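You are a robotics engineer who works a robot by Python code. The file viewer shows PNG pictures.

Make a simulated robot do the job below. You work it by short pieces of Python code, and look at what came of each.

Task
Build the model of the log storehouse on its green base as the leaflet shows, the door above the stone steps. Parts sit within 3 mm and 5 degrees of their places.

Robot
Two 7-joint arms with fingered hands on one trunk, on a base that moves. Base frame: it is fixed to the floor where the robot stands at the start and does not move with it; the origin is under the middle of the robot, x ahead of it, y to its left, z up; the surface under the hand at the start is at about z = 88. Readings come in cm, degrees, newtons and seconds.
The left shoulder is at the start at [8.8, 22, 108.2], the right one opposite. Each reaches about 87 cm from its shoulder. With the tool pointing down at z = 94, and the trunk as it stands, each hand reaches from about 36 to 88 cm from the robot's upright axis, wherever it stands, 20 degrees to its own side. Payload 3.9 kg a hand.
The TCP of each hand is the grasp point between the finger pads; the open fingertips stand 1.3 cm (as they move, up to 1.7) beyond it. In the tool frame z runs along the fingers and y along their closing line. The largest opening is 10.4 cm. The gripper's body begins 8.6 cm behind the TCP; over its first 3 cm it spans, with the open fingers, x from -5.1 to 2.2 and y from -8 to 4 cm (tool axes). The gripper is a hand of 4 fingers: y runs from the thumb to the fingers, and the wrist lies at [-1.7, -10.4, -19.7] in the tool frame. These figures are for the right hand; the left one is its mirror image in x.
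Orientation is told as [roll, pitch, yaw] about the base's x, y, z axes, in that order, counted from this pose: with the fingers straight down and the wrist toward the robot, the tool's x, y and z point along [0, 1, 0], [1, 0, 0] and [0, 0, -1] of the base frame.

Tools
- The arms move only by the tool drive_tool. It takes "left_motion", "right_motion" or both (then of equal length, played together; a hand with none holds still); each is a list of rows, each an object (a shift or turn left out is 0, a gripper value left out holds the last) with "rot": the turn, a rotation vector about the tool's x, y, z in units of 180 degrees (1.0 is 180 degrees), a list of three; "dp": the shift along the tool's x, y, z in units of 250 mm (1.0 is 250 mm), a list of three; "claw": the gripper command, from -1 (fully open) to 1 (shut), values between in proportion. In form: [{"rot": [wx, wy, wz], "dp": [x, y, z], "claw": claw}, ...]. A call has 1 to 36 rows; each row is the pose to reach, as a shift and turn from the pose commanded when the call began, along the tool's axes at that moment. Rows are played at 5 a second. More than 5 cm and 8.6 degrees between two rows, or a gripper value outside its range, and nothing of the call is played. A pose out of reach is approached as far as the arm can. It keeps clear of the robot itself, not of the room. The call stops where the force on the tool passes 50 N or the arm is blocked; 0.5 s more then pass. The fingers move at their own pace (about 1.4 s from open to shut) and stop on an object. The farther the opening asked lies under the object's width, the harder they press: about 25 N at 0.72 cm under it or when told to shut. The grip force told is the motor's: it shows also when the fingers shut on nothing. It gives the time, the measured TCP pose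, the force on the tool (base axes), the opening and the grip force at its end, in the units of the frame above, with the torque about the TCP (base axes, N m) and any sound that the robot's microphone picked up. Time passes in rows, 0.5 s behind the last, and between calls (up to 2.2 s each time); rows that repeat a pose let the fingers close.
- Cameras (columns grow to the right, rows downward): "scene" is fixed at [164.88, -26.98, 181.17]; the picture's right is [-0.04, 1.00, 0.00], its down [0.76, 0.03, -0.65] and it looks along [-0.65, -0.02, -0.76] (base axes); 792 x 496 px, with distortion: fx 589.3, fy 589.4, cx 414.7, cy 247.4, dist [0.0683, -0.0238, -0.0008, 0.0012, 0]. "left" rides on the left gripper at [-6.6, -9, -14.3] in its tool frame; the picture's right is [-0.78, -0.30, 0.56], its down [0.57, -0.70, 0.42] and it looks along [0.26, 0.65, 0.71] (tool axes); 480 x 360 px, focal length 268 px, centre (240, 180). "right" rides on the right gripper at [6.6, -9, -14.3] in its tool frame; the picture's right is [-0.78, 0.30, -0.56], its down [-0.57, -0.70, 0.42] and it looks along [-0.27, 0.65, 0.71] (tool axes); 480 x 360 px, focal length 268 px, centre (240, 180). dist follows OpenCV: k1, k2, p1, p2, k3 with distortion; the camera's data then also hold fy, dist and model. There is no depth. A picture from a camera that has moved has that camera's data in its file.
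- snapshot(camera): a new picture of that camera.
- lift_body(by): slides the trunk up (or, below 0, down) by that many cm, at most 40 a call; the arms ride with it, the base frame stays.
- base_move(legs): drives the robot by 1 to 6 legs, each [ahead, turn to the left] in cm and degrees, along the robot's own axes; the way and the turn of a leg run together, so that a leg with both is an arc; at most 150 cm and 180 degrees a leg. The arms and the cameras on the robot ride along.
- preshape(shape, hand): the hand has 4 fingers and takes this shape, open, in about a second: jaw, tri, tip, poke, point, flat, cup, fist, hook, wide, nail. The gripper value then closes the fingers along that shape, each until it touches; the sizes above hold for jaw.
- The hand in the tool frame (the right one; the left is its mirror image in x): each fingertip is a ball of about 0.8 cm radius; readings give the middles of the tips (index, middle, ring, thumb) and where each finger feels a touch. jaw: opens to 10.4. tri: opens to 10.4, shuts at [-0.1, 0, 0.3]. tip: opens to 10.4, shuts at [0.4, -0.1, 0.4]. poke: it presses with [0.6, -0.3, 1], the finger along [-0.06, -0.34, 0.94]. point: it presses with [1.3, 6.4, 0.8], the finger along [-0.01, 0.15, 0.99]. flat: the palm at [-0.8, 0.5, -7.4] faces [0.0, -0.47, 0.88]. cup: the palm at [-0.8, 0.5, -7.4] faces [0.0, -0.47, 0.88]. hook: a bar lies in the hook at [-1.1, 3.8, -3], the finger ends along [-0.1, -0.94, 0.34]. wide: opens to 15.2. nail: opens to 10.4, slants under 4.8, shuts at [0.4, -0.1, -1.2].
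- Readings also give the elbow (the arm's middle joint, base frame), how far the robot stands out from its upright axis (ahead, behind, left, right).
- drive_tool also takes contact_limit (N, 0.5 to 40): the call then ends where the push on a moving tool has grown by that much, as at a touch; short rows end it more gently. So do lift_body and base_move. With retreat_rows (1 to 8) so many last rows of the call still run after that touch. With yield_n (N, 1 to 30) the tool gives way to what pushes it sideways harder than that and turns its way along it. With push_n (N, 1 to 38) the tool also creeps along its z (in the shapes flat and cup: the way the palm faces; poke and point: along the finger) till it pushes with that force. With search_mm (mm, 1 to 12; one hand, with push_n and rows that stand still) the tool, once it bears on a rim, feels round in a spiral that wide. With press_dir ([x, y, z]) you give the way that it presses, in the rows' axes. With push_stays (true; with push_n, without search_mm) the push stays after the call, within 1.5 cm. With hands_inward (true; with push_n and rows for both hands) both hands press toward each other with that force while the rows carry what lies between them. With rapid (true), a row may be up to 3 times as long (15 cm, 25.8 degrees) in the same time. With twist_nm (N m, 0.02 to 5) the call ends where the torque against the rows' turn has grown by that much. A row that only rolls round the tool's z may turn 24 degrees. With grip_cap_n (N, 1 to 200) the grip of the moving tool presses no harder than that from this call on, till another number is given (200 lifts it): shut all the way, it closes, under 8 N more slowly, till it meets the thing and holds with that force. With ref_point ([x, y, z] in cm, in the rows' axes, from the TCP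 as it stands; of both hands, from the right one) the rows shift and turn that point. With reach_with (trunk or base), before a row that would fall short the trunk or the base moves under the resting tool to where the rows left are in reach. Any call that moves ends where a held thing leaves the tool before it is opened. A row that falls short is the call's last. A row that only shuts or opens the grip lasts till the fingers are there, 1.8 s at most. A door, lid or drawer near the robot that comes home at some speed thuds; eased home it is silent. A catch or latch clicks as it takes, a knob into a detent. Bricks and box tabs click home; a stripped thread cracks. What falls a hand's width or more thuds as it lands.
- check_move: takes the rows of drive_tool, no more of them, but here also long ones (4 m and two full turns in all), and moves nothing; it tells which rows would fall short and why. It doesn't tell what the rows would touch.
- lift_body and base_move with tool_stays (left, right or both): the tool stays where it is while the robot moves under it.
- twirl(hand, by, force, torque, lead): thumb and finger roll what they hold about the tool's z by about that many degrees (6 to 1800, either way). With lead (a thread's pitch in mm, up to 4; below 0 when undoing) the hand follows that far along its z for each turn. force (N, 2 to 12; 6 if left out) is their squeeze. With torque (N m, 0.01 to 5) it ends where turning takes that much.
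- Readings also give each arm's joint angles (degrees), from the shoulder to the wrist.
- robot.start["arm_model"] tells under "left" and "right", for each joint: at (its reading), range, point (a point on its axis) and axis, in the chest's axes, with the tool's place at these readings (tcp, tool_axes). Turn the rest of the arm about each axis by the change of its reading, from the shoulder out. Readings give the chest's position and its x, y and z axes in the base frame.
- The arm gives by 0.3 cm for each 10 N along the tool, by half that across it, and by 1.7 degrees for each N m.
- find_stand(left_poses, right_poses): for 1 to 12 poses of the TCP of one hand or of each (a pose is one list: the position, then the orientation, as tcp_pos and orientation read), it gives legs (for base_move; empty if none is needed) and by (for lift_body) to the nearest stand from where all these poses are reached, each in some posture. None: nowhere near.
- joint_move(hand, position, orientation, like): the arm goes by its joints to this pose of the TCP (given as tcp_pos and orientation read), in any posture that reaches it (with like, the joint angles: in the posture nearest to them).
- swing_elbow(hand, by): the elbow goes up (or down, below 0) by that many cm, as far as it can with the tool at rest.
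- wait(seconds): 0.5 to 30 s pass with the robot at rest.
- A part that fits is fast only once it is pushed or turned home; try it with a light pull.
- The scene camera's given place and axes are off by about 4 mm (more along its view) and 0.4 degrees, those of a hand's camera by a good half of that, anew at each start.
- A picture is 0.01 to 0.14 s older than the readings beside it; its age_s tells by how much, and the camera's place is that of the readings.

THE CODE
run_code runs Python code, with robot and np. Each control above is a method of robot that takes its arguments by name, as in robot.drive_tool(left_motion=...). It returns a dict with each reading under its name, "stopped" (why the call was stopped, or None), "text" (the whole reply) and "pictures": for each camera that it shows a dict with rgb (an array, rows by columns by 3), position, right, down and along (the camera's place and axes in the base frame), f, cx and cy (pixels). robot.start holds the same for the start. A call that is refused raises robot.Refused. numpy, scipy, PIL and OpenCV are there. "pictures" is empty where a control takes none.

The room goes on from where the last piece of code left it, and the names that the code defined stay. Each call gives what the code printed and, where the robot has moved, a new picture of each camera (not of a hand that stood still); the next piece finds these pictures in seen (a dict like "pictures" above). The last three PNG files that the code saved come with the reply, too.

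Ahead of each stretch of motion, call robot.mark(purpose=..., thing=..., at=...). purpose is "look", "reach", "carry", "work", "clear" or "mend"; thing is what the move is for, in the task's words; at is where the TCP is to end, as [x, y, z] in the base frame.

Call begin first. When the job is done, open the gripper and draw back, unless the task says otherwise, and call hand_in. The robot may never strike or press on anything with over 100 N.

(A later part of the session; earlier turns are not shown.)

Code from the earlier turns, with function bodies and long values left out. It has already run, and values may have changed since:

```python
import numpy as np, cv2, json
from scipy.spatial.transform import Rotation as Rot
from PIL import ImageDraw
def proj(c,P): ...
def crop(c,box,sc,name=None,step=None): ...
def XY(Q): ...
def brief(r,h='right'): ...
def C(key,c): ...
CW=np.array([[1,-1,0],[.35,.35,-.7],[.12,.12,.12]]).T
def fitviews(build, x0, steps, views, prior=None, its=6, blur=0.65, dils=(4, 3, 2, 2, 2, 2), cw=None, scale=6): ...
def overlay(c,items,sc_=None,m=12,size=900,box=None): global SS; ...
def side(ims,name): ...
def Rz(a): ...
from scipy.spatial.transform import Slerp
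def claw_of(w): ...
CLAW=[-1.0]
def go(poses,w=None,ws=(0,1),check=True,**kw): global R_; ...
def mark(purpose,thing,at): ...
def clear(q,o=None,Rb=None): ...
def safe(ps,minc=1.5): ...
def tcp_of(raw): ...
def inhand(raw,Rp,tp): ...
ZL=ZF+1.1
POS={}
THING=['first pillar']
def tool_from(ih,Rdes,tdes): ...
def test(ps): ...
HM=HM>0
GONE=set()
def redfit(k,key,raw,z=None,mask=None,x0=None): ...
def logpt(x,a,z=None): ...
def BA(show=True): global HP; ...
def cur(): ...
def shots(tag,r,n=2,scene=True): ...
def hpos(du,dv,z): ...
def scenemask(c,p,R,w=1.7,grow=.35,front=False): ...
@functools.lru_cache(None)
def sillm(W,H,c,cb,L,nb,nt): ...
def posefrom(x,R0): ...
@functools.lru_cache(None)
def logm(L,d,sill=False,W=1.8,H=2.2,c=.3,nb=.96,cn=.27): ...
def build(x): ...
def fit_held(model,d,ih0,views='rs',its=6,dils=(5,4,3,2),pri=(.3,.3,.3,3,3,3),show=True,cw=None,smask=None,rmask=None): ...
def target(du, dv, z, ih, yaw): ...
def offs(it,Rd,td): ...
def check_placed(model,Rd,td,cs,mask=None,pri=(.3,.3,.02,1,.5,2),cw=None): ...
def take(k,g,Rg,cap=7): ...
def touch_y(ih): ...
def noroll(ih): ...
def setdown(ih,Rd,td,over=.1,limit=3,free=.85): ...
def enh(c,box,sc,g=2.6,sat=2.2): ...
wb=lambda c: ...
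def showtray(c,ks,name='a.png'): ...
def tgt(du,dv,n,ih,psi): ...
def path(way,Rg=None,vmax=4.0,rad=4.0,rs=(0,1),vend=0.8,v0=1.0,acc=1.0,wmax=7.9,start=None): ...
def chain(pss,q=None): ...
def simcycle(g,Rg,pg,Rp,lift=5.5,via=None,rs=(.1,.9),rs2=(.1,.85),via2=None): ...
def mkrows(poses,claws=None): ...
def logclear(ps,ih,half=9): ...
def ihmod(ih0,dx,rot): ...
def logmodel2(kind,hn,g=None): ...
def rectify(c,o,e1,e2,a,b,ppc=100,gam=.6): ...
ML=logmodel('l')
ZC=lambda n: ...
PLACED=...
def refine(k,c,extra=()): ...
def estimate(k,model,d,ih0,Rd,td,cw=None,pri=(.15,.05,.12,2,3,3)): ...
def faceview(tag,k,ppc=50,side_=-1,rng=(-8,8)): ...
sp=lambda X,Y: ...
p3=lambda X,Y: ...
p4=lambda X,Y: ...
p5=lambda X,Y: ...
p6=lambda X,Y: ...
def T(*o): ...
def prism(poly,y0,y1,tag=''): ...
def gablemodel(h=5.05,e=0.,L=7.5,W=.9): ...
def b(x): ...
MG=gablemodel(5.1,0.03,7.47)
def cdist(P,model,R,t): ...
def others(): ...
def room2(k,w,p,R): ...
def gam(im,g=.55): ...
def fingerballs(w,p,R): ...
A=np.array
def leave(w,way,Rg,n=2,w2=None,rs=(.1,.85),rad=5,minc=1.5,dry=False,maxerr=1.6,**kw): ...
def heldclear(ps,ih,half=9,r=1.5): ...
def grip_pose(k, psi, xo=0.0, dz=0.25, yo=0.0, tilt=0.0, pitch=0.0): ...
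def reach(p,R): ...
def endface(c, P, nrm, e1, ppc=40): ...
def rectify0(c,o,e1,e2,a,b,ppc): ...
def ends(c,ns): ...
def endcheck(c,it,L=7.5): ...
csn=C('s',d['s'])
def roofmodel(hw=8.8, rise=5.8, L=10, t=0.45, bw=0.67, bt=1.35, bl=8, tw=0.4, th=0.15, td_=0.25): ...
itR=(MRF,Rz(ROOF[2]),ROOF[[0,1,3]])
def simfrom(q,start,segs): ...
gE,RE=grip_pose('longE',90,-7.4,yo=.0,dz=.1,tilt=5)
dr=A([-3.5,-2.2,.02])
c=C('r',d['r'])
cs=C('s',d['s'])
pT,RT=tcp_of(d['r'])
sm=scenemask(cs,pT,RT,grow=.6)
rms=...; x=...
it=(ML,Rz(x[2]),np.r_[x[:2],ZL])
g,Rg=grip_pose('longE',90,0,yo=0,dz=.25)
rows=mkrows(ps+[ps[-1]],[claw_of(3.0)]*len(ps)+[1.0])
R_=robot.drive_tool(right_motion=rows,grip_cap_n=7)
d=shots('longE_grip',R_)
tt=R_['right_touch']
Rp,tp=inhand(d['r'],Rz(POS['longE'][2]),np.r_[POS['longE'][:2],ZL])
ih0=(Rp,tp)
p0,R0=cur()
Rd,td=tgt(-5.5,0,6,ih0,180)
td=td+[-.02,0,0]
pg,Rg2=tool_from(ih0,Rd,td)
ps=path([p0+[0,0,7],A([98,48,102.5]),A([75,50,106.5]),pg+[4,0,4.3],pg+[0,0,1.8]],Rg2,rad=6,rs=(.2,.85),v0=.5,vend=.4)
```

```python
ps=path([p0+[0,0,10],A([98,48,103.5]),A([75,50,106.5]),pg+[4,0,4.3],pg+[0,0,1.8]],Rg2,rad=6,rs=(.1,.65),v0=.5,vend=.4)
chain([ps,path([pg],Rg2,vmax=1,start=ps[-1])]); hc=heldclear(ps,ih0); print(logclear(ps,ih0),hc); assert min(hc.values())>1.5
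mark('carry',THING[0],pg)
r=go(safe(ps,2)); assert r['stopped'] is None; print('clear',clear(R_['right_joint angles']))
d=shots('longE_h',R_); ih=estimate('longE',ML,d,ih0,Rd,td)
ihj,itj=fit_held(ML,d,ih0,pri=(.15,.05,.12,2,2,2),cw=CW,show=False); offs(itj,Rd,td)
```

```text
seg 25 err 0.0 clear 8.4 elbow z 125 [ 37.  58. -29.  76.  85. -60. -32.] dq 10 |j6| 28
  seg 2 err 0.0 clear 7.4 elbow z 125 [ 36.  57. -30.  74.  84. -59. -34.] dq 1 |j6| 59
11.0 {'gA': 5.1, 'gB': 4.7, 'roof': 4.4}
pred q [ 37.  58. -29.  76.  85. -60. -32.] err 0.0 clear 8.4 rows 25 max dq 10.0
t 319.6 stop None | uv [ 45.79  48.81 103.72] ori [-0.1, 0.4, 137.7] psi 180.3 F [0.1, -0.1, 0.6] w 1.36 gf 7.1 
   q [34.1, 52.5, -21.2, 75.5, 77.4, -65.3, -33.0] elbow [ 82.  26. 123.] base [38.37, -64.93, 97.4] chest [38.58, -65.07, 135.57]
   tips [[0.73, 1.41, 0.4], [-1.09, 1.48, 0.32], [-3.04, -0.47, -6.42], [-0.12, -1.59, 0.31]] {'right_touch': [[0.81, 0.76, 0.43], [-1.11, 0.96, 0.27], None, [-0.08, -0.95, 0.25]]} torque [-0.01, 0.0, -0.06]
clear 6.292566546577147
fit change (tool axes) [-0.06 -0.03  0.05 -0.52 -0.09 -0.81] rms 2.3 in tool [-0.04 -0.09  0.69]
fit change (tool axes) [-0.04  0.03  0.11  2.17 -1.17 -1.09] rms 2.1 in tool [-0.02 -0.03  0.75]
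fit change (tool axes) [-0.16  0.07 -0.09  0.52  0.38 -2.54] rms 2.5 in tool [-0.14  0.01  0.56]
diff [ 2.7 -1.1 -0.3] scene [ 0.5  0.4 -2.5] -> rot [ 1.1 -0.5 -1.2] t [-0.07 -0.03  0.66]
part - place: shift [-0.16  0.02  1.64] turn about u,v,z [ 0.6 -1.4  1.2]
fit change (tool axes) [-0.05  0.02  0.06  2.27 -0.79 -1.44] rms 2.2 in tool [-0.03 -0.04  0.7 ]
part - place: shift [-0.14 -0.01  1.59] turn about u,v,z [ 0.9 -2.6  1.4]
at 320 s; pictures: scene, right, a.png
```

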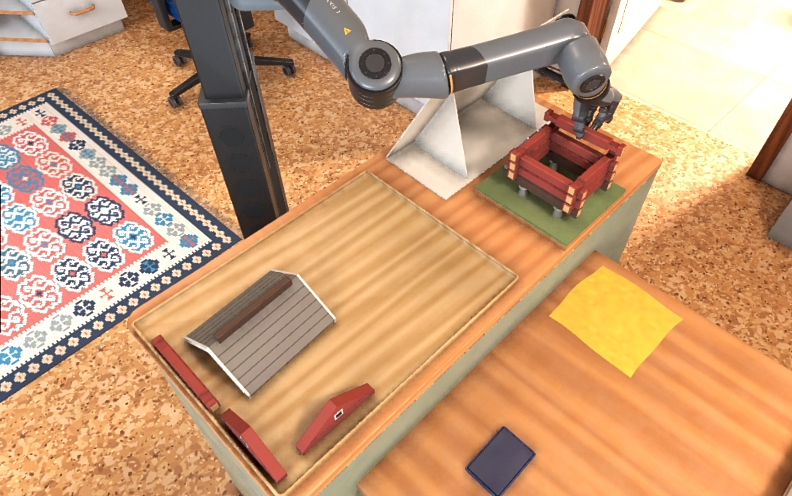

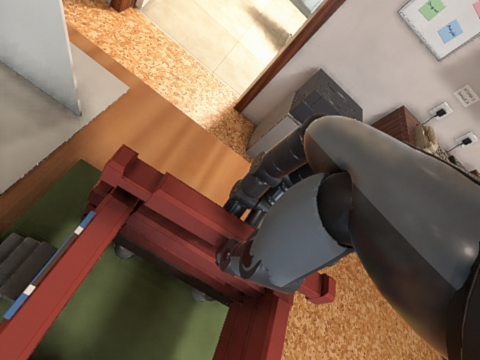

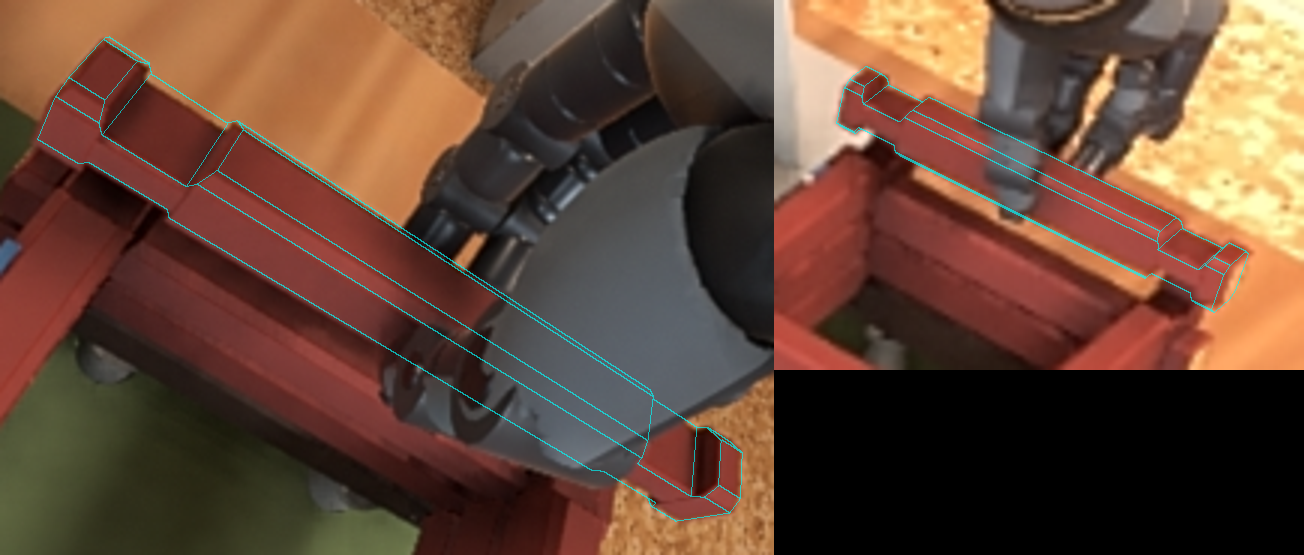

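```python
ih=ihmod(ih0,[-.06,-.03,.66],[1.0,-.3,-1.7]); td[1]-=.03
setdown(ih,Rd,td,free=1.2)
d=shots('longE_d',R_); ihj,it=fit_held(ML,d,ih,pri=(.15,.05,.12,2,2,2),cw=CW); offs(it,Rd,td); ends(C('s',d['s']),[5]);
```

```text
pred q [ 32.  52. -21.  75.  77. -62. -33.] err 0.0 clear 5.4 rows 9 max dq 1.0
t 321.7 stop None | uv [ 45.92  48.68 102.01] ori [0.4, -0.9, 136.1] psi 178.7 F [0.5, -0.1, 0.7] w 1.28 gf 6.9 
   q [32.2, 51.6, -20.8, 75.2, 76.9, -62.5, -32.8] elbow [ 82.  26. 122.] base [38.37, -64.93, 97.4] chest [38.59, -65.09, 135.57]
   tips [[0.73, 1.41, 0.4], [-1.09, 1.48, 0.32], [-3.0, -0.49, -6.5], [0.0, -1.65, 0.3]] {'right_touch': [[0.74, 0.79, 0.4], [-1.09, 0.85, 0.29], None, [-0.04, -0.89, 0.33]]} torque [-0.02, -0.01, 0.02]
tool - aim [-0.11 -0.01 -0.06] [-0.  -0.   0.1]
fit change (tool axes) [ 0.05  0.01  0.07 -3.58 -0.47  1.11] rms 2.3 in tool [-0.01 -0.02  0.73]
part - place: shift [-0.12 -0.06 -0.13] turn about u,v,z [ 0.5  3.5 -1.1]
5 front dv,dz [-0.13  0.09] area 2.12
5 back dv,dz [-0.08  0.11] area 2.11
at 322 s; pictures: scene, right, a.png
```

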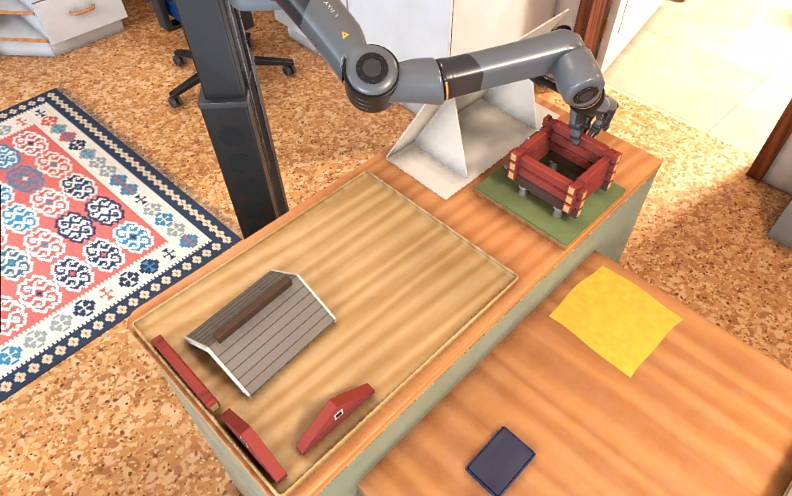

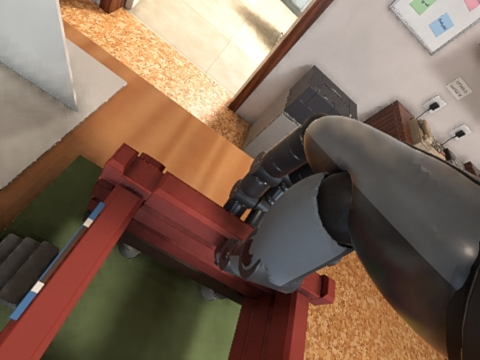

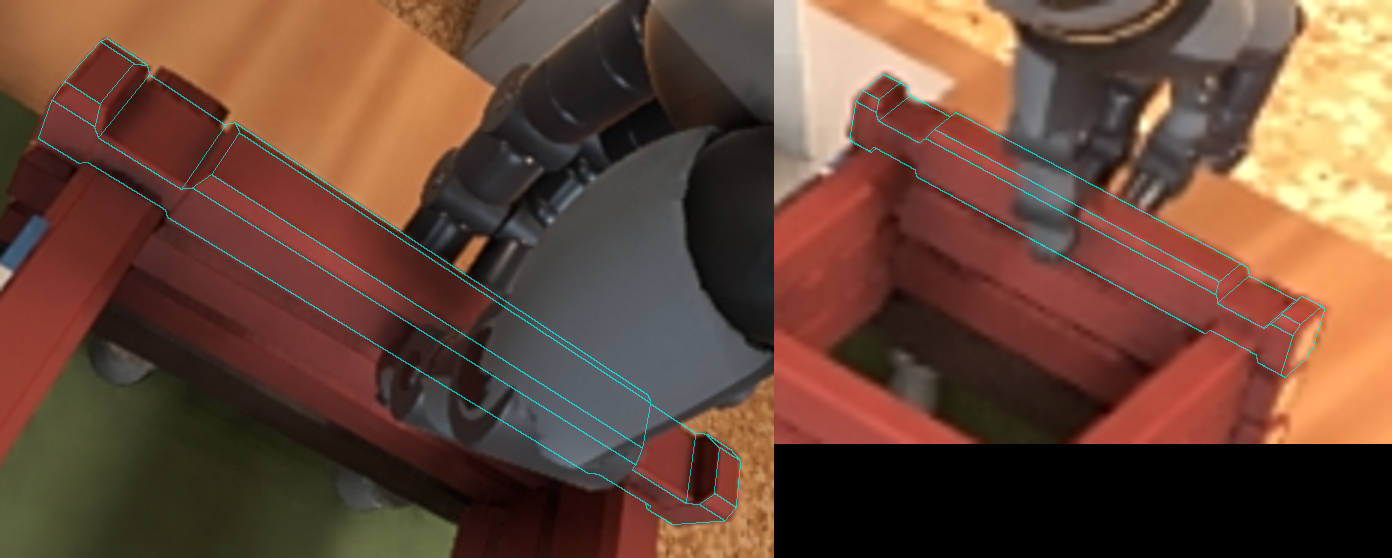

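```python
PLACED.append((ML,Rd,np.r_[td[:2]+[-.08,-.03],ZC(6)]))
g,Rg=grip_pose('longF',0,2.2,dz=.38,yo=-.15,tilt=-5,pitch=5); print(g,room2('longF',2.4,g,Rg))
for via,rs in [([A([75,48,106.]),A([112,38,103.])],(.05,.85)),([A([75,48,106.]),A([112,38,103.])],(.3,.88)),([A([75,48,106.]),A([112,38,103.])],(.05,.55)),([A([75,44,106.]),A([105,28,103.])],(.05,.85))]:
    try: leave(2.8,[4]+via+[g+[0,0,10],g+[0,0,4.5]],Rg,rs=rs,rad=6,dry=True,vmax=4.6,wmax=8.3)
    except Exception as e: print(e)
```

```text
[131.47851051  27.65279969  90.4372654 ] {'roof': 0.41}
pred [-52.  26.  52.  86.  26. -68.  86.] err 0.0 clear 5.4 rows 32 dq 11.0 min|j6| 53.0 | every row is in reach
pred [-52.  25.  53.  86.  25. -68.  85.] err 0.0 clear 5.4 rows 36 dq 11.0 min|j6| 49.0 | every row is in reach
the rows must be a list of 1 to 36 entries
pred [-53.  26.  52.  86.  26. -68.  86.] err 0.0 clear 5.4 rows 32 dq 12.0 min|j6| 53.0 | every row is in reach
at 322 s; pictures: scene
```

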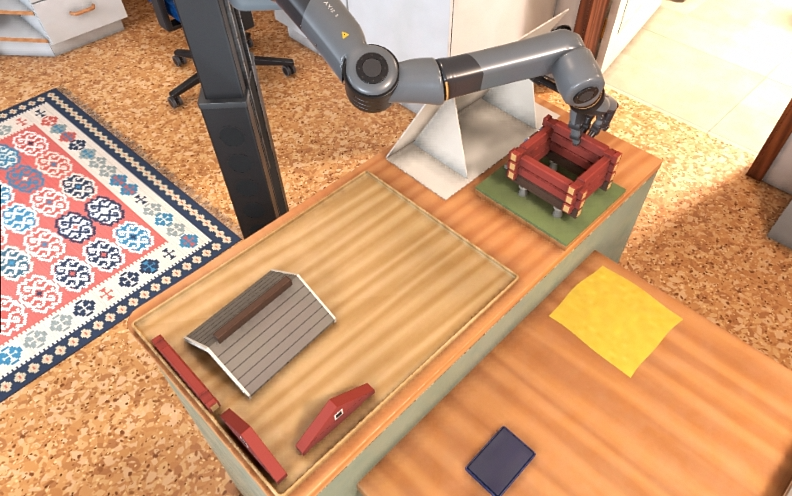

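```python
way=[4,A([75,48,106.]),A([112,38,103.]),g+[0,0,10],g+[0,0,4.5]]
p0,R0=cur(); ps=path([p0+[0,0,4]]+way[1:],Rg,v0=.5,rs=(.05,.85),rad=6,vmax=4.6,wmax=8.3)
print([room2('longF',2.6,p,R) for p,R in ps[-9:]])
mark('reach',THING[0],g)
leave(2.8,way,Rg,rs=(.05,.85),rad=6,vmax=4.6,wmax=8.3,w2=2.45)
d=shots('longF_hover',R_); c=C('r',d['r']); cs=C('s',d['s'])
x,sd,rms=fitviews(lambda x:[(ML,Rz(x[2]),np.r_[x[:2],ZL])]*2,POS['longF'],[.05,.05,.4],[(csn,None),(c,HM)],its=6,dils=(4,3,2),cw=CW); print('longF',POS['longF'].round(2),x.round(2),rms)
side([overlay(c,[(ML,Rz(x[2]),np.r_[x[:2],ZL]),itR,(MG,Rz(POS['gB'][2]),np.r_[POS['gB'][:2],ZL])],3,box=(0,30,330,360)),overlay(cs,PLACED[-1:],size=600)],'a.png')
```

```text
[{}, {}, {}, {}, {}, {}, {}, {}, {}]
pred [-52.  26.  52.  86.  26. -68.  86.] err 0.0 clear 5.4 rows 32
t 329.4 stop None | uv [131.47  27.42  94.6 ] ori [5.1, 5.2, -42.7] psi 359.9 F [-0.6, 0.3, 0.6] w 2.43 gf 0.1 
   q [-47.9, 22.9, 56.2, 85.8, 22.0, -69.8, 81.9] elbow [105.  -6. 118.] base [38.37, -64.93, 97.4] chest [38.6, -65.12, 135.57]
   tips [[0.92, 2.03, 0.35], [-1.12, 2.08, 0.44], [-2.94, -0.68, -5.33], [-0.08, -2.22, 0.3]] {}
longF [131.31  29.89  89.69] [131.2   29.67  89.82] 1.979980249319621
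at 329 s; pictures: scene, right, a.png
```

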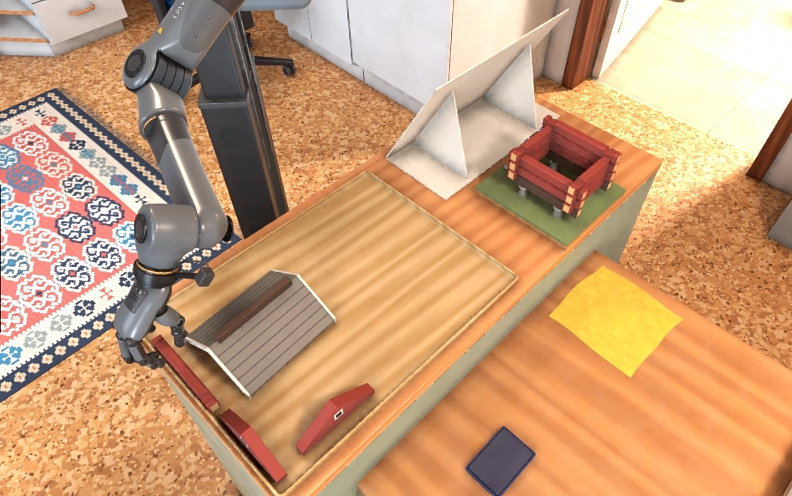

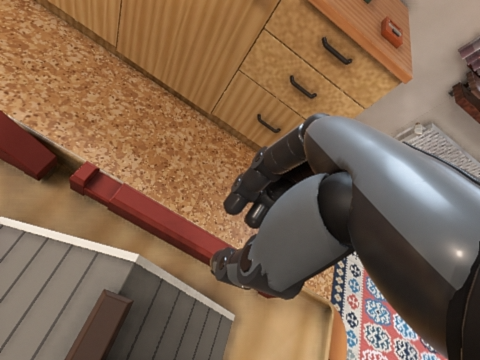

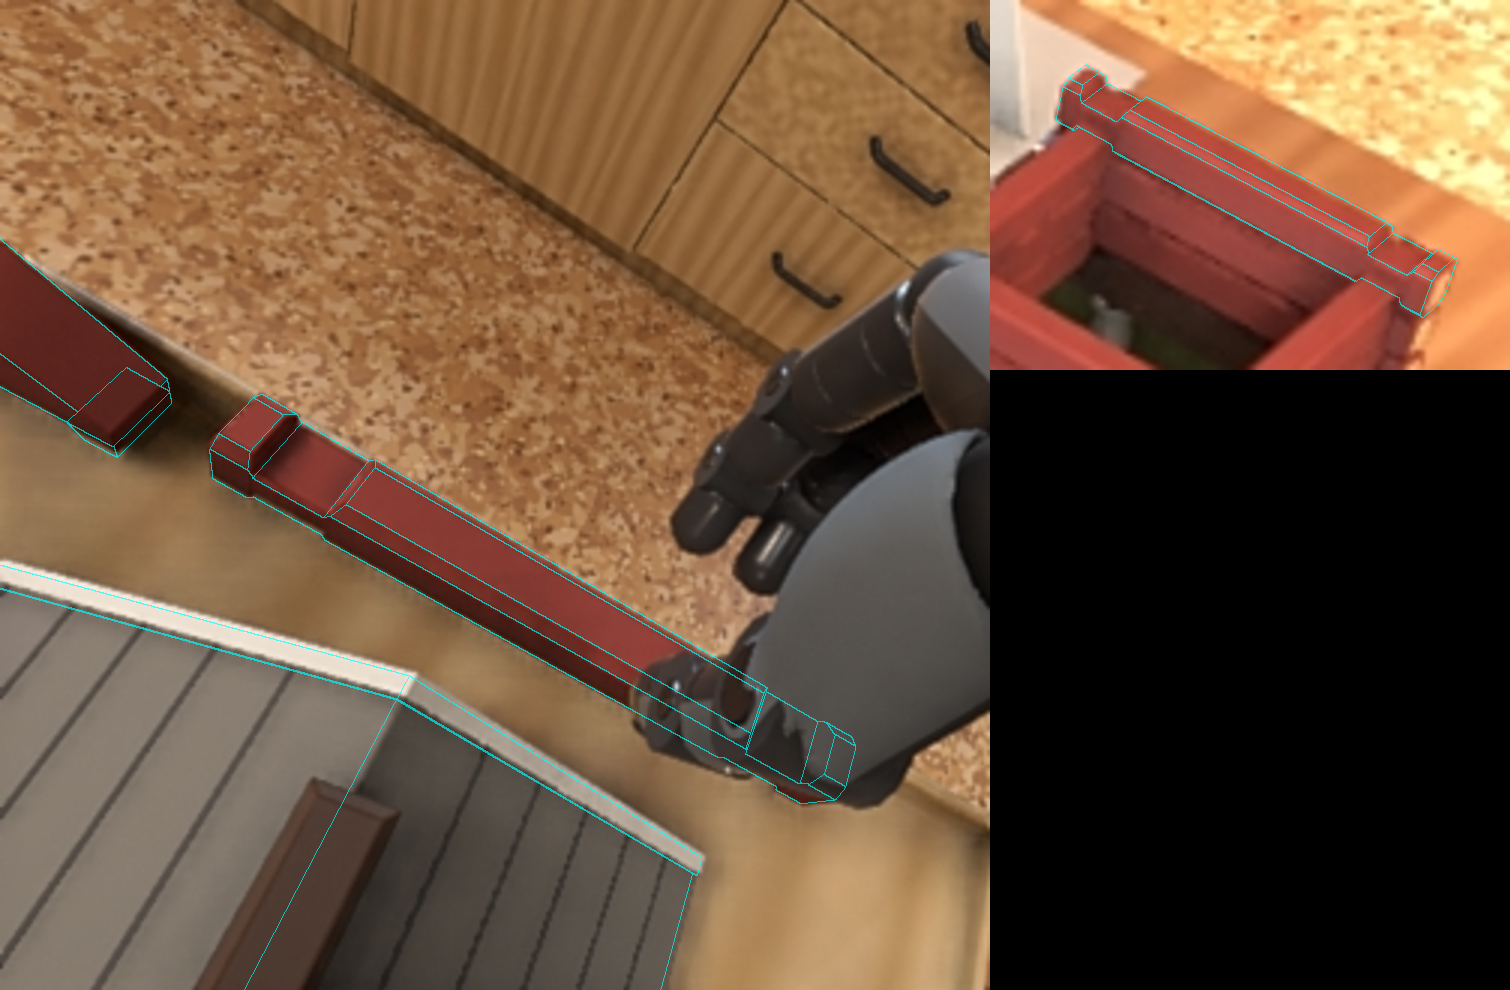

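```python
POS['longF']=np.array([131.23,29.72,89.8])
g,Rg=grip_pose('longF',0,2.3,dz=.36,yo=-.17,tilt=-5,pitch=5); print(g,room2('longF',2.45,g,Rg))
ps=path([g+[0,0,2.4],g],Rg,vmax=1.0,vend=.3,v0=.8,rs=(0,.6),rad=1.5)
rows=mkrows(ps+[ps[-1]],[CLAW[0]]*len(ps)+[1.0]); assert 'every row is in reach' in robot.check_move(right_motion=rows)['text']
R_=robot.drive_tool(right_motion=rows,grip_cap_n=7,contact_limit=3); brief(R_); print(R_['right_fingertips'],R_.get('right_touch'),cur()[0].round(2))
d=shots('longF_grip',R_)
```

```text
[131.42323724  27.3880546   90.4172654 ] {'roof': 0.45}
t 333.0 stop stopped in row 6 (right hand): the force on the tool changed by as much as was asked; the commanded pose now lies on the row's line, as far along as the tool got | uv [131.49  27.47  90.69] ori [5.1, 5.2, -42.2] psi 0.4 F [0.4, -0.1, 1.4] w 1.49 gf 6.3 
   q [-44.8, 23.0, 53.9, 79.4, 19.5, -64.5, 82.1] elbow [104.  -5. 117.] base [38.37, -64.93, 97.4] chest [38.57, -65.11, 135.57]
[[0.8, 1.48, 0.39], [-1.13, 1.59, 0.44], [-3.05, -0.58, -6.25], [-0.01, -1.66, 0.3]] [[0.81, 0.88, 0.26], [-1.2, 1.28, 1.05], None, [-0.05, -0.91, 0.22]] [131.51  27.47  90.66]
at 333 s; pictures: scene, right
```

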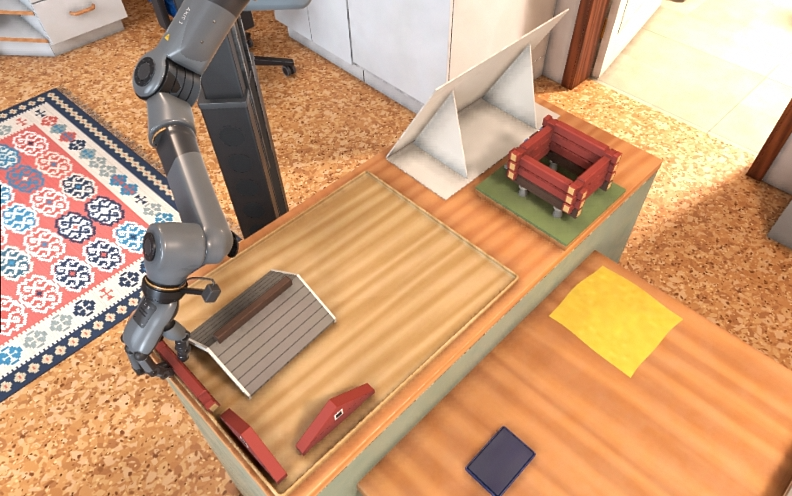

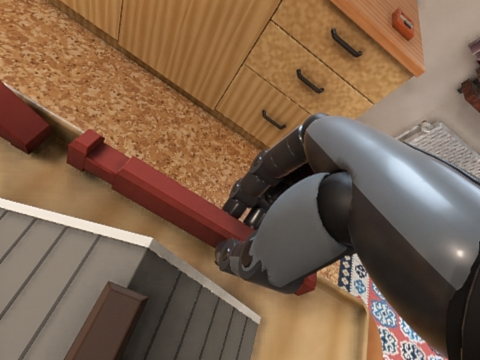

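```python
CLAW[0]=1.0
c=C('r',d['r']); cs=C('s',d['s']); pT,RT=tcp_of(d['r'])
im=gam(crop(cs,(125,285,225,385),8),.7); dr_=ImageDraw.Draw(im)
for P,r_ in fingerballs(1.75,pT,RT):
    Pw=XY(P); q=proj(cs,Pw); rr=r_*cs['f']/((Pw-cs['position'])@cs['along'])*8; X,Y=(q[0]+.5-125)*8,(q[1]+.5-285)*8; dr_.ellipse([X-rr,Y-rr,X+rr,Y+rr],outline=(0,255,255))
side([im,gam(crop(cs,(125,285,225,385),8),.7)],'a.png')
x,sd,rms=fitviews(lambda x:[(ML,Rz(x[2]),np.r_[x[:2],ZL])]*2,POS['longF'],[.05,.05,.4],[(cs,scenemask(cs,pT,RT,grow=.6)),(c,HM)],its=6,dils=(4,3,2),cw=CW); print('longF',POS['longF'].round(2),x.round(2),rms); POS['longF']=x
for tilt,pitch,xo in((-2,0,2.3),(-2,0,2.8),(-3,0,2.5),(-3,-2,2.6),(-1,0,2.8)):
    g,Rg=grip_pose('longF',0,xo,dz=.4,yo=-.15,tilt=tilt,pitch=pitch); print(tilt,pitch,xo,room2('longF',2.3,g,Rg),'middle z',(g+Rg@[-1.13,1.9,.42])[2].round(2),'thumb z',(g+Rg@[0,-1.65,.3])[2].round(2))
print('now middle',(pT+RT@[-1.13,1.59,.44])[2].round(2),'thumb',(pT+RT@[0,-1.66,.3])[2].round(2),room2('longF',1.75,pT,RT))
```

```text
longF [131.23  29.72  89.8 ] [131.48  29.66  90.46] 2.2057079571058735
-2 0 2.3 {'roof': 0.43} middle z 89.97 thumb z 90.22
-2 0 2.8 {'roof': 0.61} middle z 89.97 thumb z 90.22
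-3 0 2.5 {'roof': 0.57} middle z 89.94 thumb z 90.25
-3 -2 2.6 {'roof': 0.57} middle z 89.98 thumb z 90.25
-1 0 2.8 {'roof': 0.54} middle z 90.01 thumb z 90.19
now middle 89.98 thumb 90.51 {'roof': 0.86}
at 333 s; pictures: a.png
```

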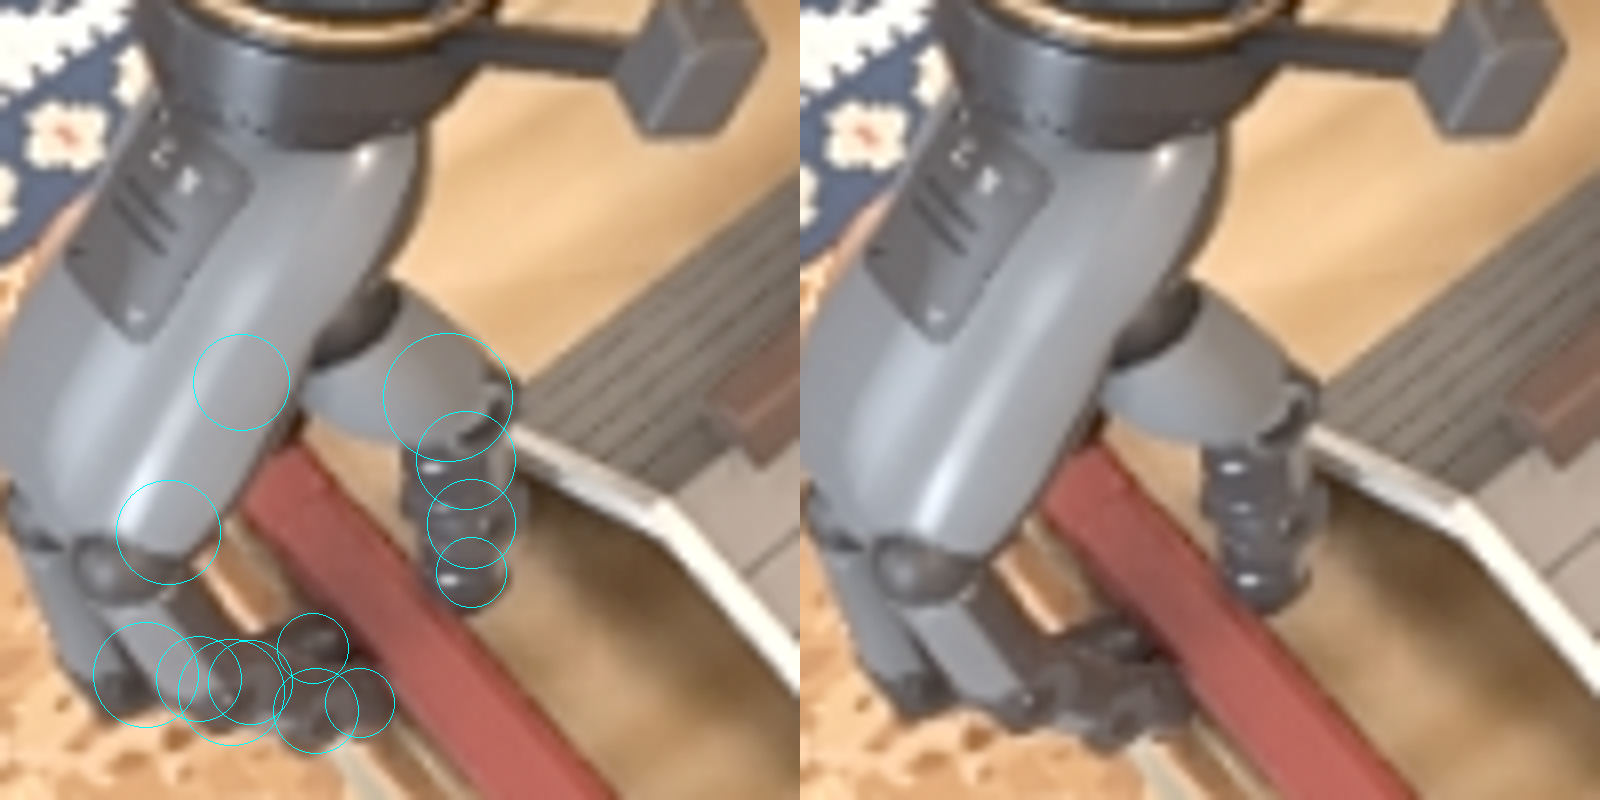

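```python
POS['longF'][0]=131.42; POS['longF'][2]=90.2
g,Rg=grip_pose('longF',0,2.5,dz=.4,yo=-.08,tilt=-1.5,pitch=-2); print(g,room2('longF',2.35,g,Rg),'middle z',(g+Rg@[-1.13,1.9,.42])[2].round(2),'thumb z',(g+Rg@[0,-1.65,.3])[2].round(2))
mark('mend',THING[0],g)
p0,R0=cur(); sl=Slerp([0,1],Rot.from_matrix([R0,Rg])); ps=[(p0+[0,0,.05],R0)]*2+[(p0+(g-p0)*s**2,sl(s).as_matrix()) for s in(.4,.75,1)]
rows=mkrows(ps+[ps[-1]],[claw_of(2.4)]*len(ps)+[1.0]); assert 'every row is in reach' in robot.check_move(right_motion=rows)['text']
R_=robot.drive_tool(right_motion=rows,grip_cap_n=7,contact_limit=5); brief(R_); print(R_['right_fingertips'],R_.get('right_touch'),cur()[0].round(2))
d=shots('longF_grip',R_); tt=R_['right_touch']; pT,RT=tcp_of(d['r']); print([None if a is None else (pT+RT@a).round(2).tolist() for a in tt])
Rp,tp=inhand(d['r'],Rz(POS['longF'][2]),np.r_[POS['longF'][:2],ZL]); ih0=(Rp,tp); print(tp.round(2))
ihj,itj=fit_held(ML,d,ih0,pri=(.3,.1,.12,2,1,2),cw=CW)
```

```text
[131.51810594  27.17030773  90.45965741] {'roof': 0.3} middle z 90.03 thumb z 90.2
t 336.4 stop None | uv [131.52  27.29  90.42] ori [-1.6, 1.5, -42.2] psi 0.4 F [0.3, 0.8, 2.2] w 1.49 gf 6.8 
   q [-43.9, 25.5, 50.6, 77.4, 15.1, -69.1, 83.0] elbow [105.  -4. 117.] base [38.37, -64.92, 97.4] chest [38.53, -65.11, 135.5]
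[[0.81, 1.42, 0.39], [-1.11, 1.52, 0.41], [-3.01, -0.72, -6.16], [-0.03, -1.58, 0.14]] [[0.76, 1.08, 0.68], [-0.98, 1.15, 0.8], None, [-0.01, -0.96, 0.29]] [131.52  27.22  90.45]
[[132.58, 27.97, 89.73], [132.66, 26.23, 89.65], None, [130.55, 27.2, 90.19]]
[ 2.45 -0.06  0.69]
fit change (tool axes) [ 0.    0.06  0.16  8.53 -0.22 -0.22] rms 2.1 in tool [ 2.46 -0.    0.84]
at 336 s; pictures: scene, right, a.png
```

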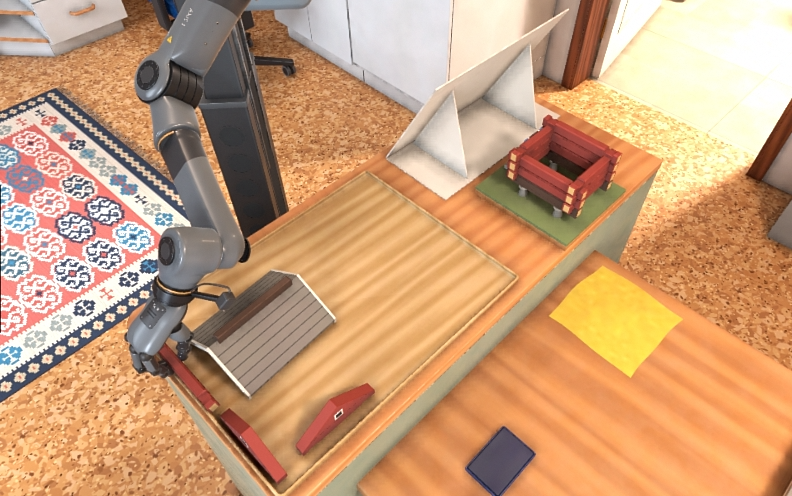

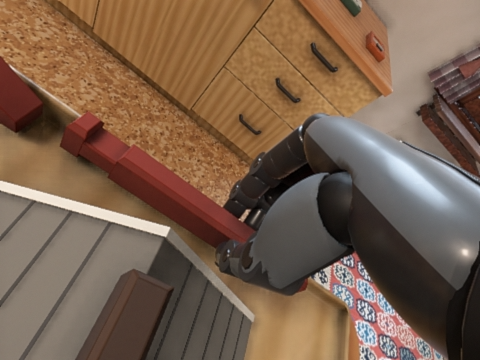

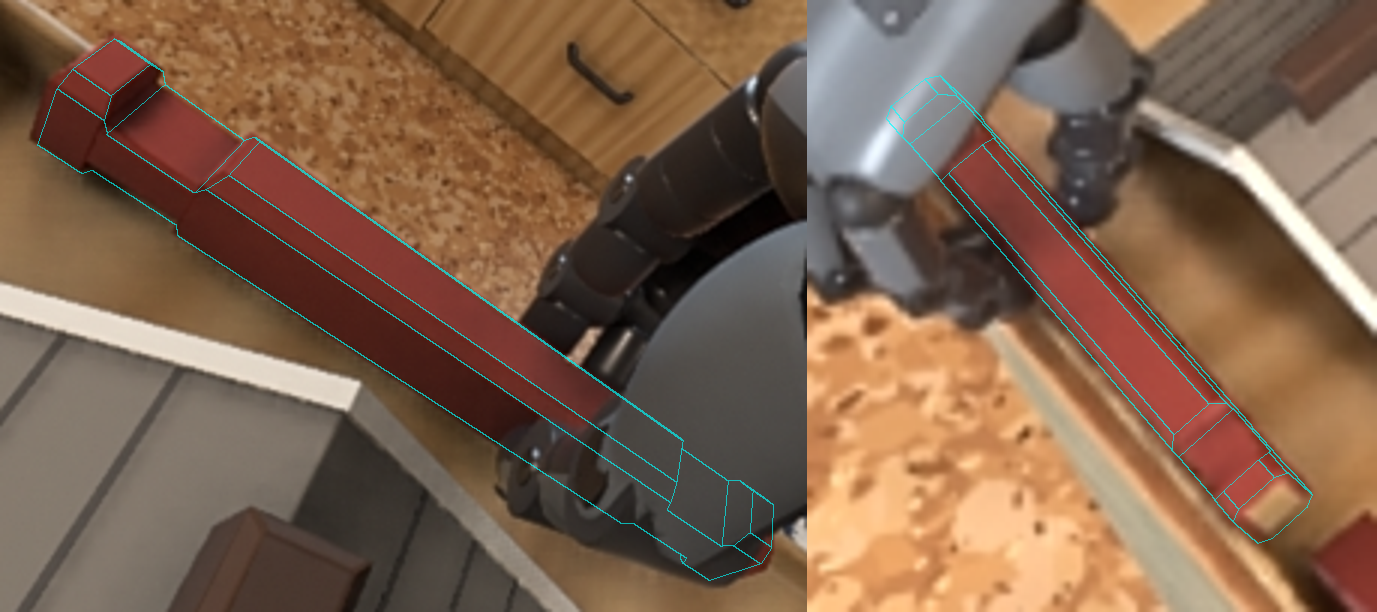

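```python
CLAW[0]=1.0; GONE.add('longF'); p0,R0=cur()
mark('carry',THING[0],hpos(5.5,-2.5,ZC(6)+.7))
r=go([(p0+[0,0,z],R0) for z in(.3,.9,1.6,2.2)]); assert r['stopped'] is None
d=shots('longF_lift',R_); ih0=(ihj[0],np.array([2.45,touch_y(ih0),.75]))
ihj,itj=fit_held(ML,d,ih0,pri=(.2,.05,.12,4,3,2),cw=CW); print(np.degrees(Rot.from_matrix(itj[1]@Rz(90).T).as_rotvec()).round(1))
p0,R0=cur(); ih0=noroll(ihj)
for psi in(0,180):
    Rd,td=tgt(5.5,0,6,ih0,psi); td=td+[-.05,-.04,0]; pg,Rg2=tool_from(ih0,Rd,td)
    ps=path([p0+[0,0,9.5],A([104,38,104.5]),A([76,46,107.]),pg+[3,0,4.3],pg+[0,0,2.0]],Rg2,rad=6,rs=(.12,.85),v0=.8,vend=.4,vmax=4.4,wmax=8.2)
    chain([ps,path([pg],Rg2,vmax=1,start=ps[-1])]); print(logclear(ps,ih0),heldclear(ps,ih0)); test(ps+[(pg,Rg2)])
```

```text
t 337.6 stop None | uv [131.65  27.26  92.47] ori [-1.8, 1.6, -42.2] psi 0.4 F [-0.4, -0.4, -0.5] w 1.53 gf 6.8 
   q [-45.3, 25.5, 52.3, 80.7, 16.3, -71.8, 81.9] elbow [105.  -4. 118.] base [38.37, -64.93, 97.4] chest [38.62, -65.2, 135.55]
   tips [[0.81, 1.42, 0.39], [-1.16, 1.53, 0.25], [-2.97, -0.46, -6.44], [0.03, -1.54, 0.36]] {'right_touch': [[0.83, 0.83, 0.29], [-1.07, 0.89, 0.25], None, [-0.01, -0.92, 0.3]]} torque [-0.06, 0.01, -0.01]
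fit change (tool axes) [-0.05 -0.03 -0.   -4.18 -0.87 -0.25] rms 2.0 in tool [ 2.4  -0.05  0.75]
[-1.3  4.5  0.5]
  seg 23 err 4.7 clear 8.7 elbow z 132 [  61.   60.  -71.   76.   78. -112.  167.] dq 18 |j6| 72
  seg 3 err 0.0 clear 7.5 elbow z 131 [  60.   58.  -72.   74.   77. -110.  167.] dq 1 |j6| 110
10.3 {'gA': 10.3, 'gB': 2.2, 'roof': 2.8}
pred [  60.   58.  -72.   74.   77. -110.  167.] err 4.7 clear 7.5 rows 24 dq 18.0 min|j6| 72.0 | every row is in reach
  seg 31 err 0.0 clear 13.6 elbow z 126 [ 21.  67. -16.  81.  92. -63. -41.] dq 14 |j6| 52
  seg 3 err 0.0 clear 12.6 elbow z 125 [ 21.  65. -17.  80.  91. -61. -43.] dq 1 |j6| 61
9.7 {'gA': 11.8, 'gB': 2.2, 'roof': 2.8}
pred [ 21.  65. -17.  80.  91. -61. -43.] err 0.0 clear 12.6 rows 32 dq 14.0 min|j6| 52.0 | every row is in reach
at 338 s; pictures: scene, right, a.png
```

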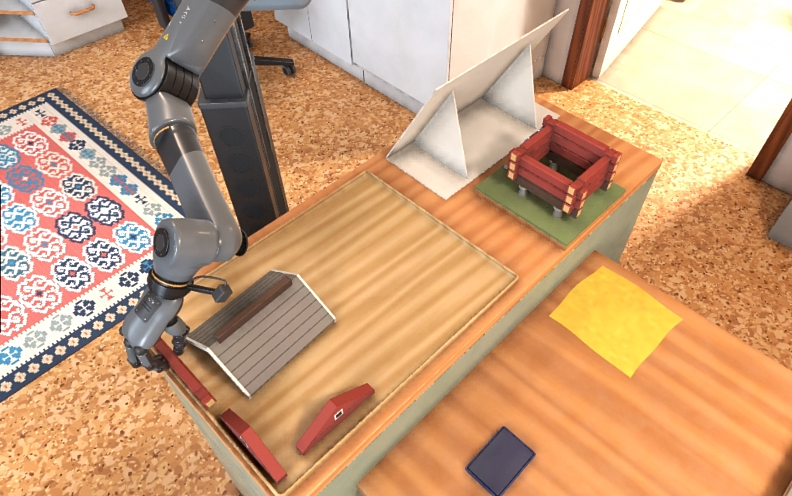

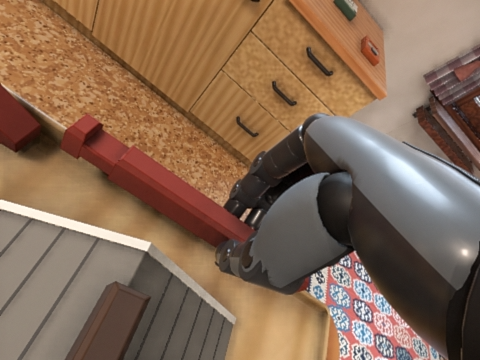

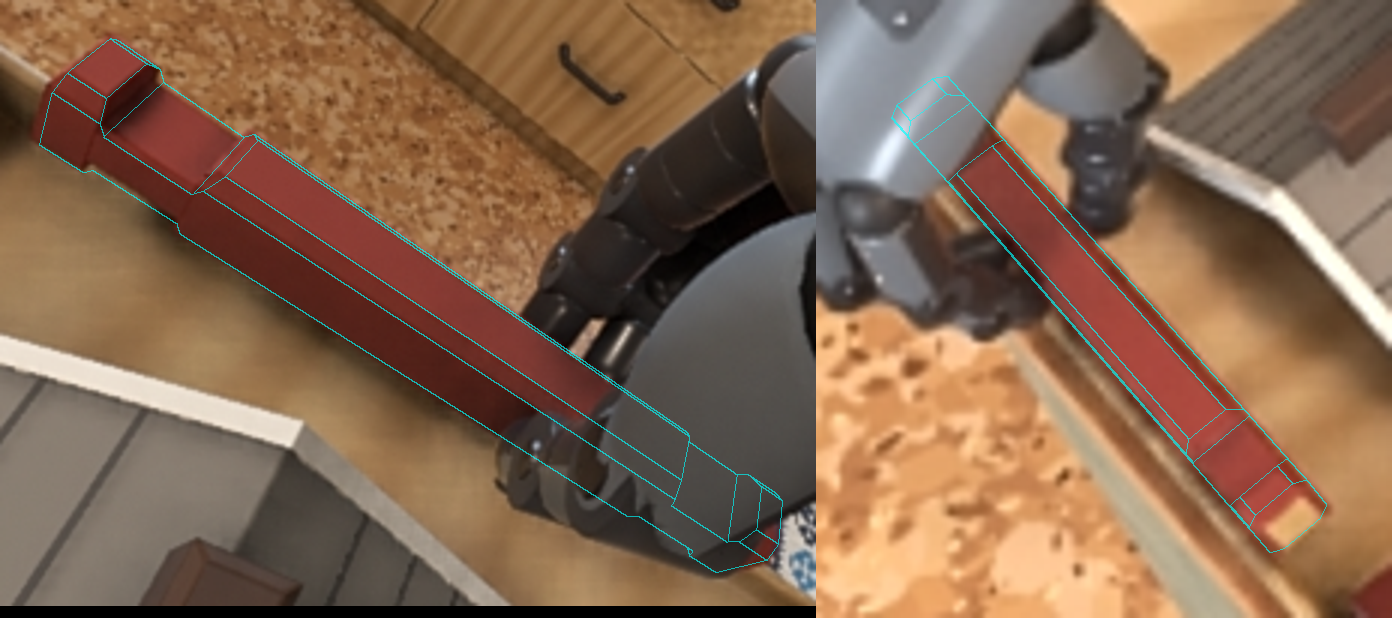

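```python
mark('carry',THING[0],pg)
r=go(safe(ps,2)); assert r['stopped'] is None
d=shots('longF_h',R_); ih0=(ihj[0],ih0[1])
ihr,itr=fit_held(ML,d,ih0,views='r',pri=(.15,.05,.12,3,3,3),cw=CW,show=False); offs(itr,Rd,td)
ihs,its_=fit_held(ML,d,ih0,views='s',pri=(.15,.05,.12,1,2,2),cw=CW,show=False); offs(its_,Rd,td)
ihj,itj=fit_held(ML,d,ih0,pri=(.15,.05,.12,3,2,2),cw=CW); offs(itj,Rd,td); print(touch_y(ih0))
```

```text
pred q [ 21.  67. -16.  81.  92. -63. -41.] err 0.0 clear 13.6 rows 31 max dq 14.0
t 344.2 stop None | uv [ 56.85  51.68 104.15] ori [-0.2, 0.0, 136.9] psi 179.5 F [-0.1, 0.0, -0.3] w 1.52 gf 7.5 
   q [20.3, 57.3, -5.1, 79.6, 81.2, -71.1, -42.1] elbow [ 88.  25. 122.] base [38.37, -64.93, 97.4] chest [38.59, -65.18, 135.52]
   tips [[0.81, 1.42, 0.39], [-1.16, 1.53, 0.25], [-2.97, -0.46, -6.44], [0.03, -1.54, 0.36]] {'right_touch': [[0.75, 0.86, 0.3], [-1.11, 0.96, 0.32], None, [-0.01, -0.96, 0.27]]} torque [0.01, -0.01, -0.02]
fit change (tool axes) [-0.   -0.09 -0.07  1.65 -0.53 -0.12] rms 2.0 in tool [ 2.4  -0.14  0.68]
part - place: shift [-0.09  0.48  2.07] turn about u,v,z [ 0.2 -4.5 -0.4]
fit change (tool axes) [ 0.15  0.02  0.16 -0.46 -0.98 -0.55] rms 2.3 in tool [ 2.55 -0.03  0.91]
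part - place: shift [-0.2   0.33  1.84] turn about u,v,z [ 0.7 -2.4  0.1]
fit change (tool axes) [ 0.07 -0.04  0.02  3.45 -1.48  0.43] rms 2.0 in tool [ 2.47 -0.09  0.77]
part - place: shift [-0.14  0.41  1.98] turn about u,v,z [ 1.2 -6.3 -0.9]
-0.013749999999999998
at 344 s; pictures: scene, right, a.png
```

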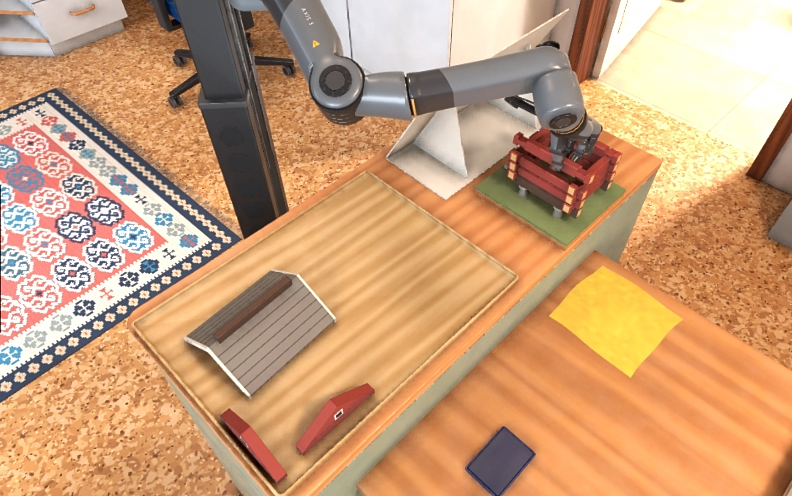

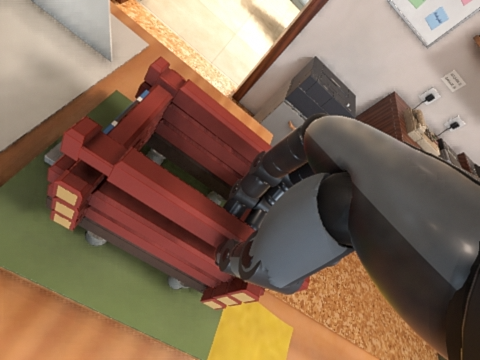

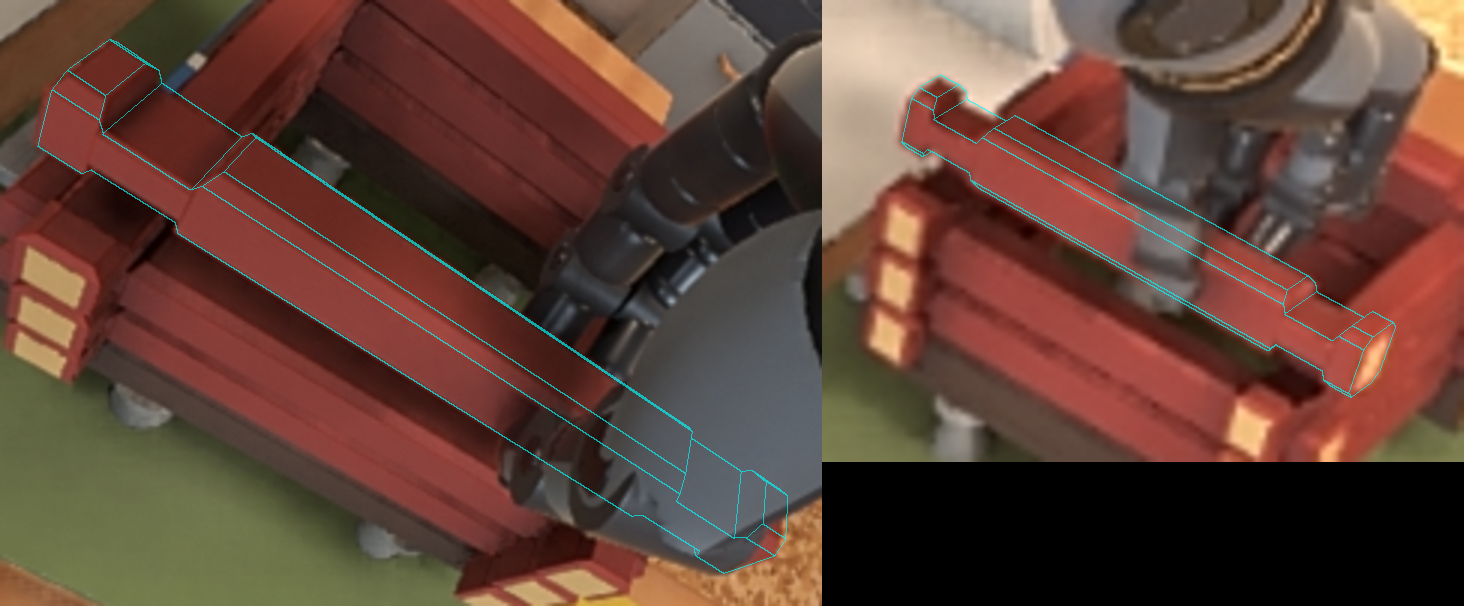

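```python
ih=ihmod(noroll(ih0),[2.47,-.06,.77],[3,-.8,-.3])
setdown(ih,Rd,td,free=1.25)
d=shots('longF_d',R_); ihj,it=fit_held(ML,d,ih,pri=(.15,.05,.12,2,2,2),cw=CW); offs(it,Rd,td); ends(C('s',d['s']),[5]);
```

```text
pred q [ 18.  55.  -4.  79.  83. -68. -46.] err 0.0 clear 10.8 rows 9 max dq 1.0
t 346.9 stop stopped in row 9 (right hand): the force on the tool changed by as much as was asked; the commanded pose now lies on the row's line, as far along as the tool got | uv [ 57.04  51.19 102.06] ori [0.1, -2.9, 137.5] psi 180.1 F [-0.4, 1.3, 0.2] w 1.53 gf 6.5 
   q [17.5, 55.6, -3.3, 79.2, 82.9, -68.6, -45.7] elbow [ 89.  24. 121.] base [38.37, -64.93, 97.4] chest [38.58, -65.21, 135.52]
   tips [[0.81, 1.42, 0.39], [-1.16, 1.53, 0.25], [-2.97, -0.46, -6.44], [0.03, -1.54, 0.36]] {'right_touch': [[0.8, 0.93, 0.36], [-1.11, 0.91, 0.33], None, [0.02, -0.9, 0.3]]} torque [0.03, 0.03, 0.0]
tool - aim [ 0.06 -0.08 -0.02] [ 0.2 -0.1  0.3]
fit change (tool axes) [-0.04 -0.07 -0.18 -1.43  0.15  0.82] rms 2.1 in tool [ 2.43 -0.13  0.59]
part - place: shift [ 0.15 -0.03  0.15] turn about u,v,z [-0.   1.4 -0.5]
5 front dv,dz [-0.14  0.06] area 2.19
5 back dv,dz [-0.17  0.01] area 2.12
at 347 s; pictures: scene, right, a.png
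```

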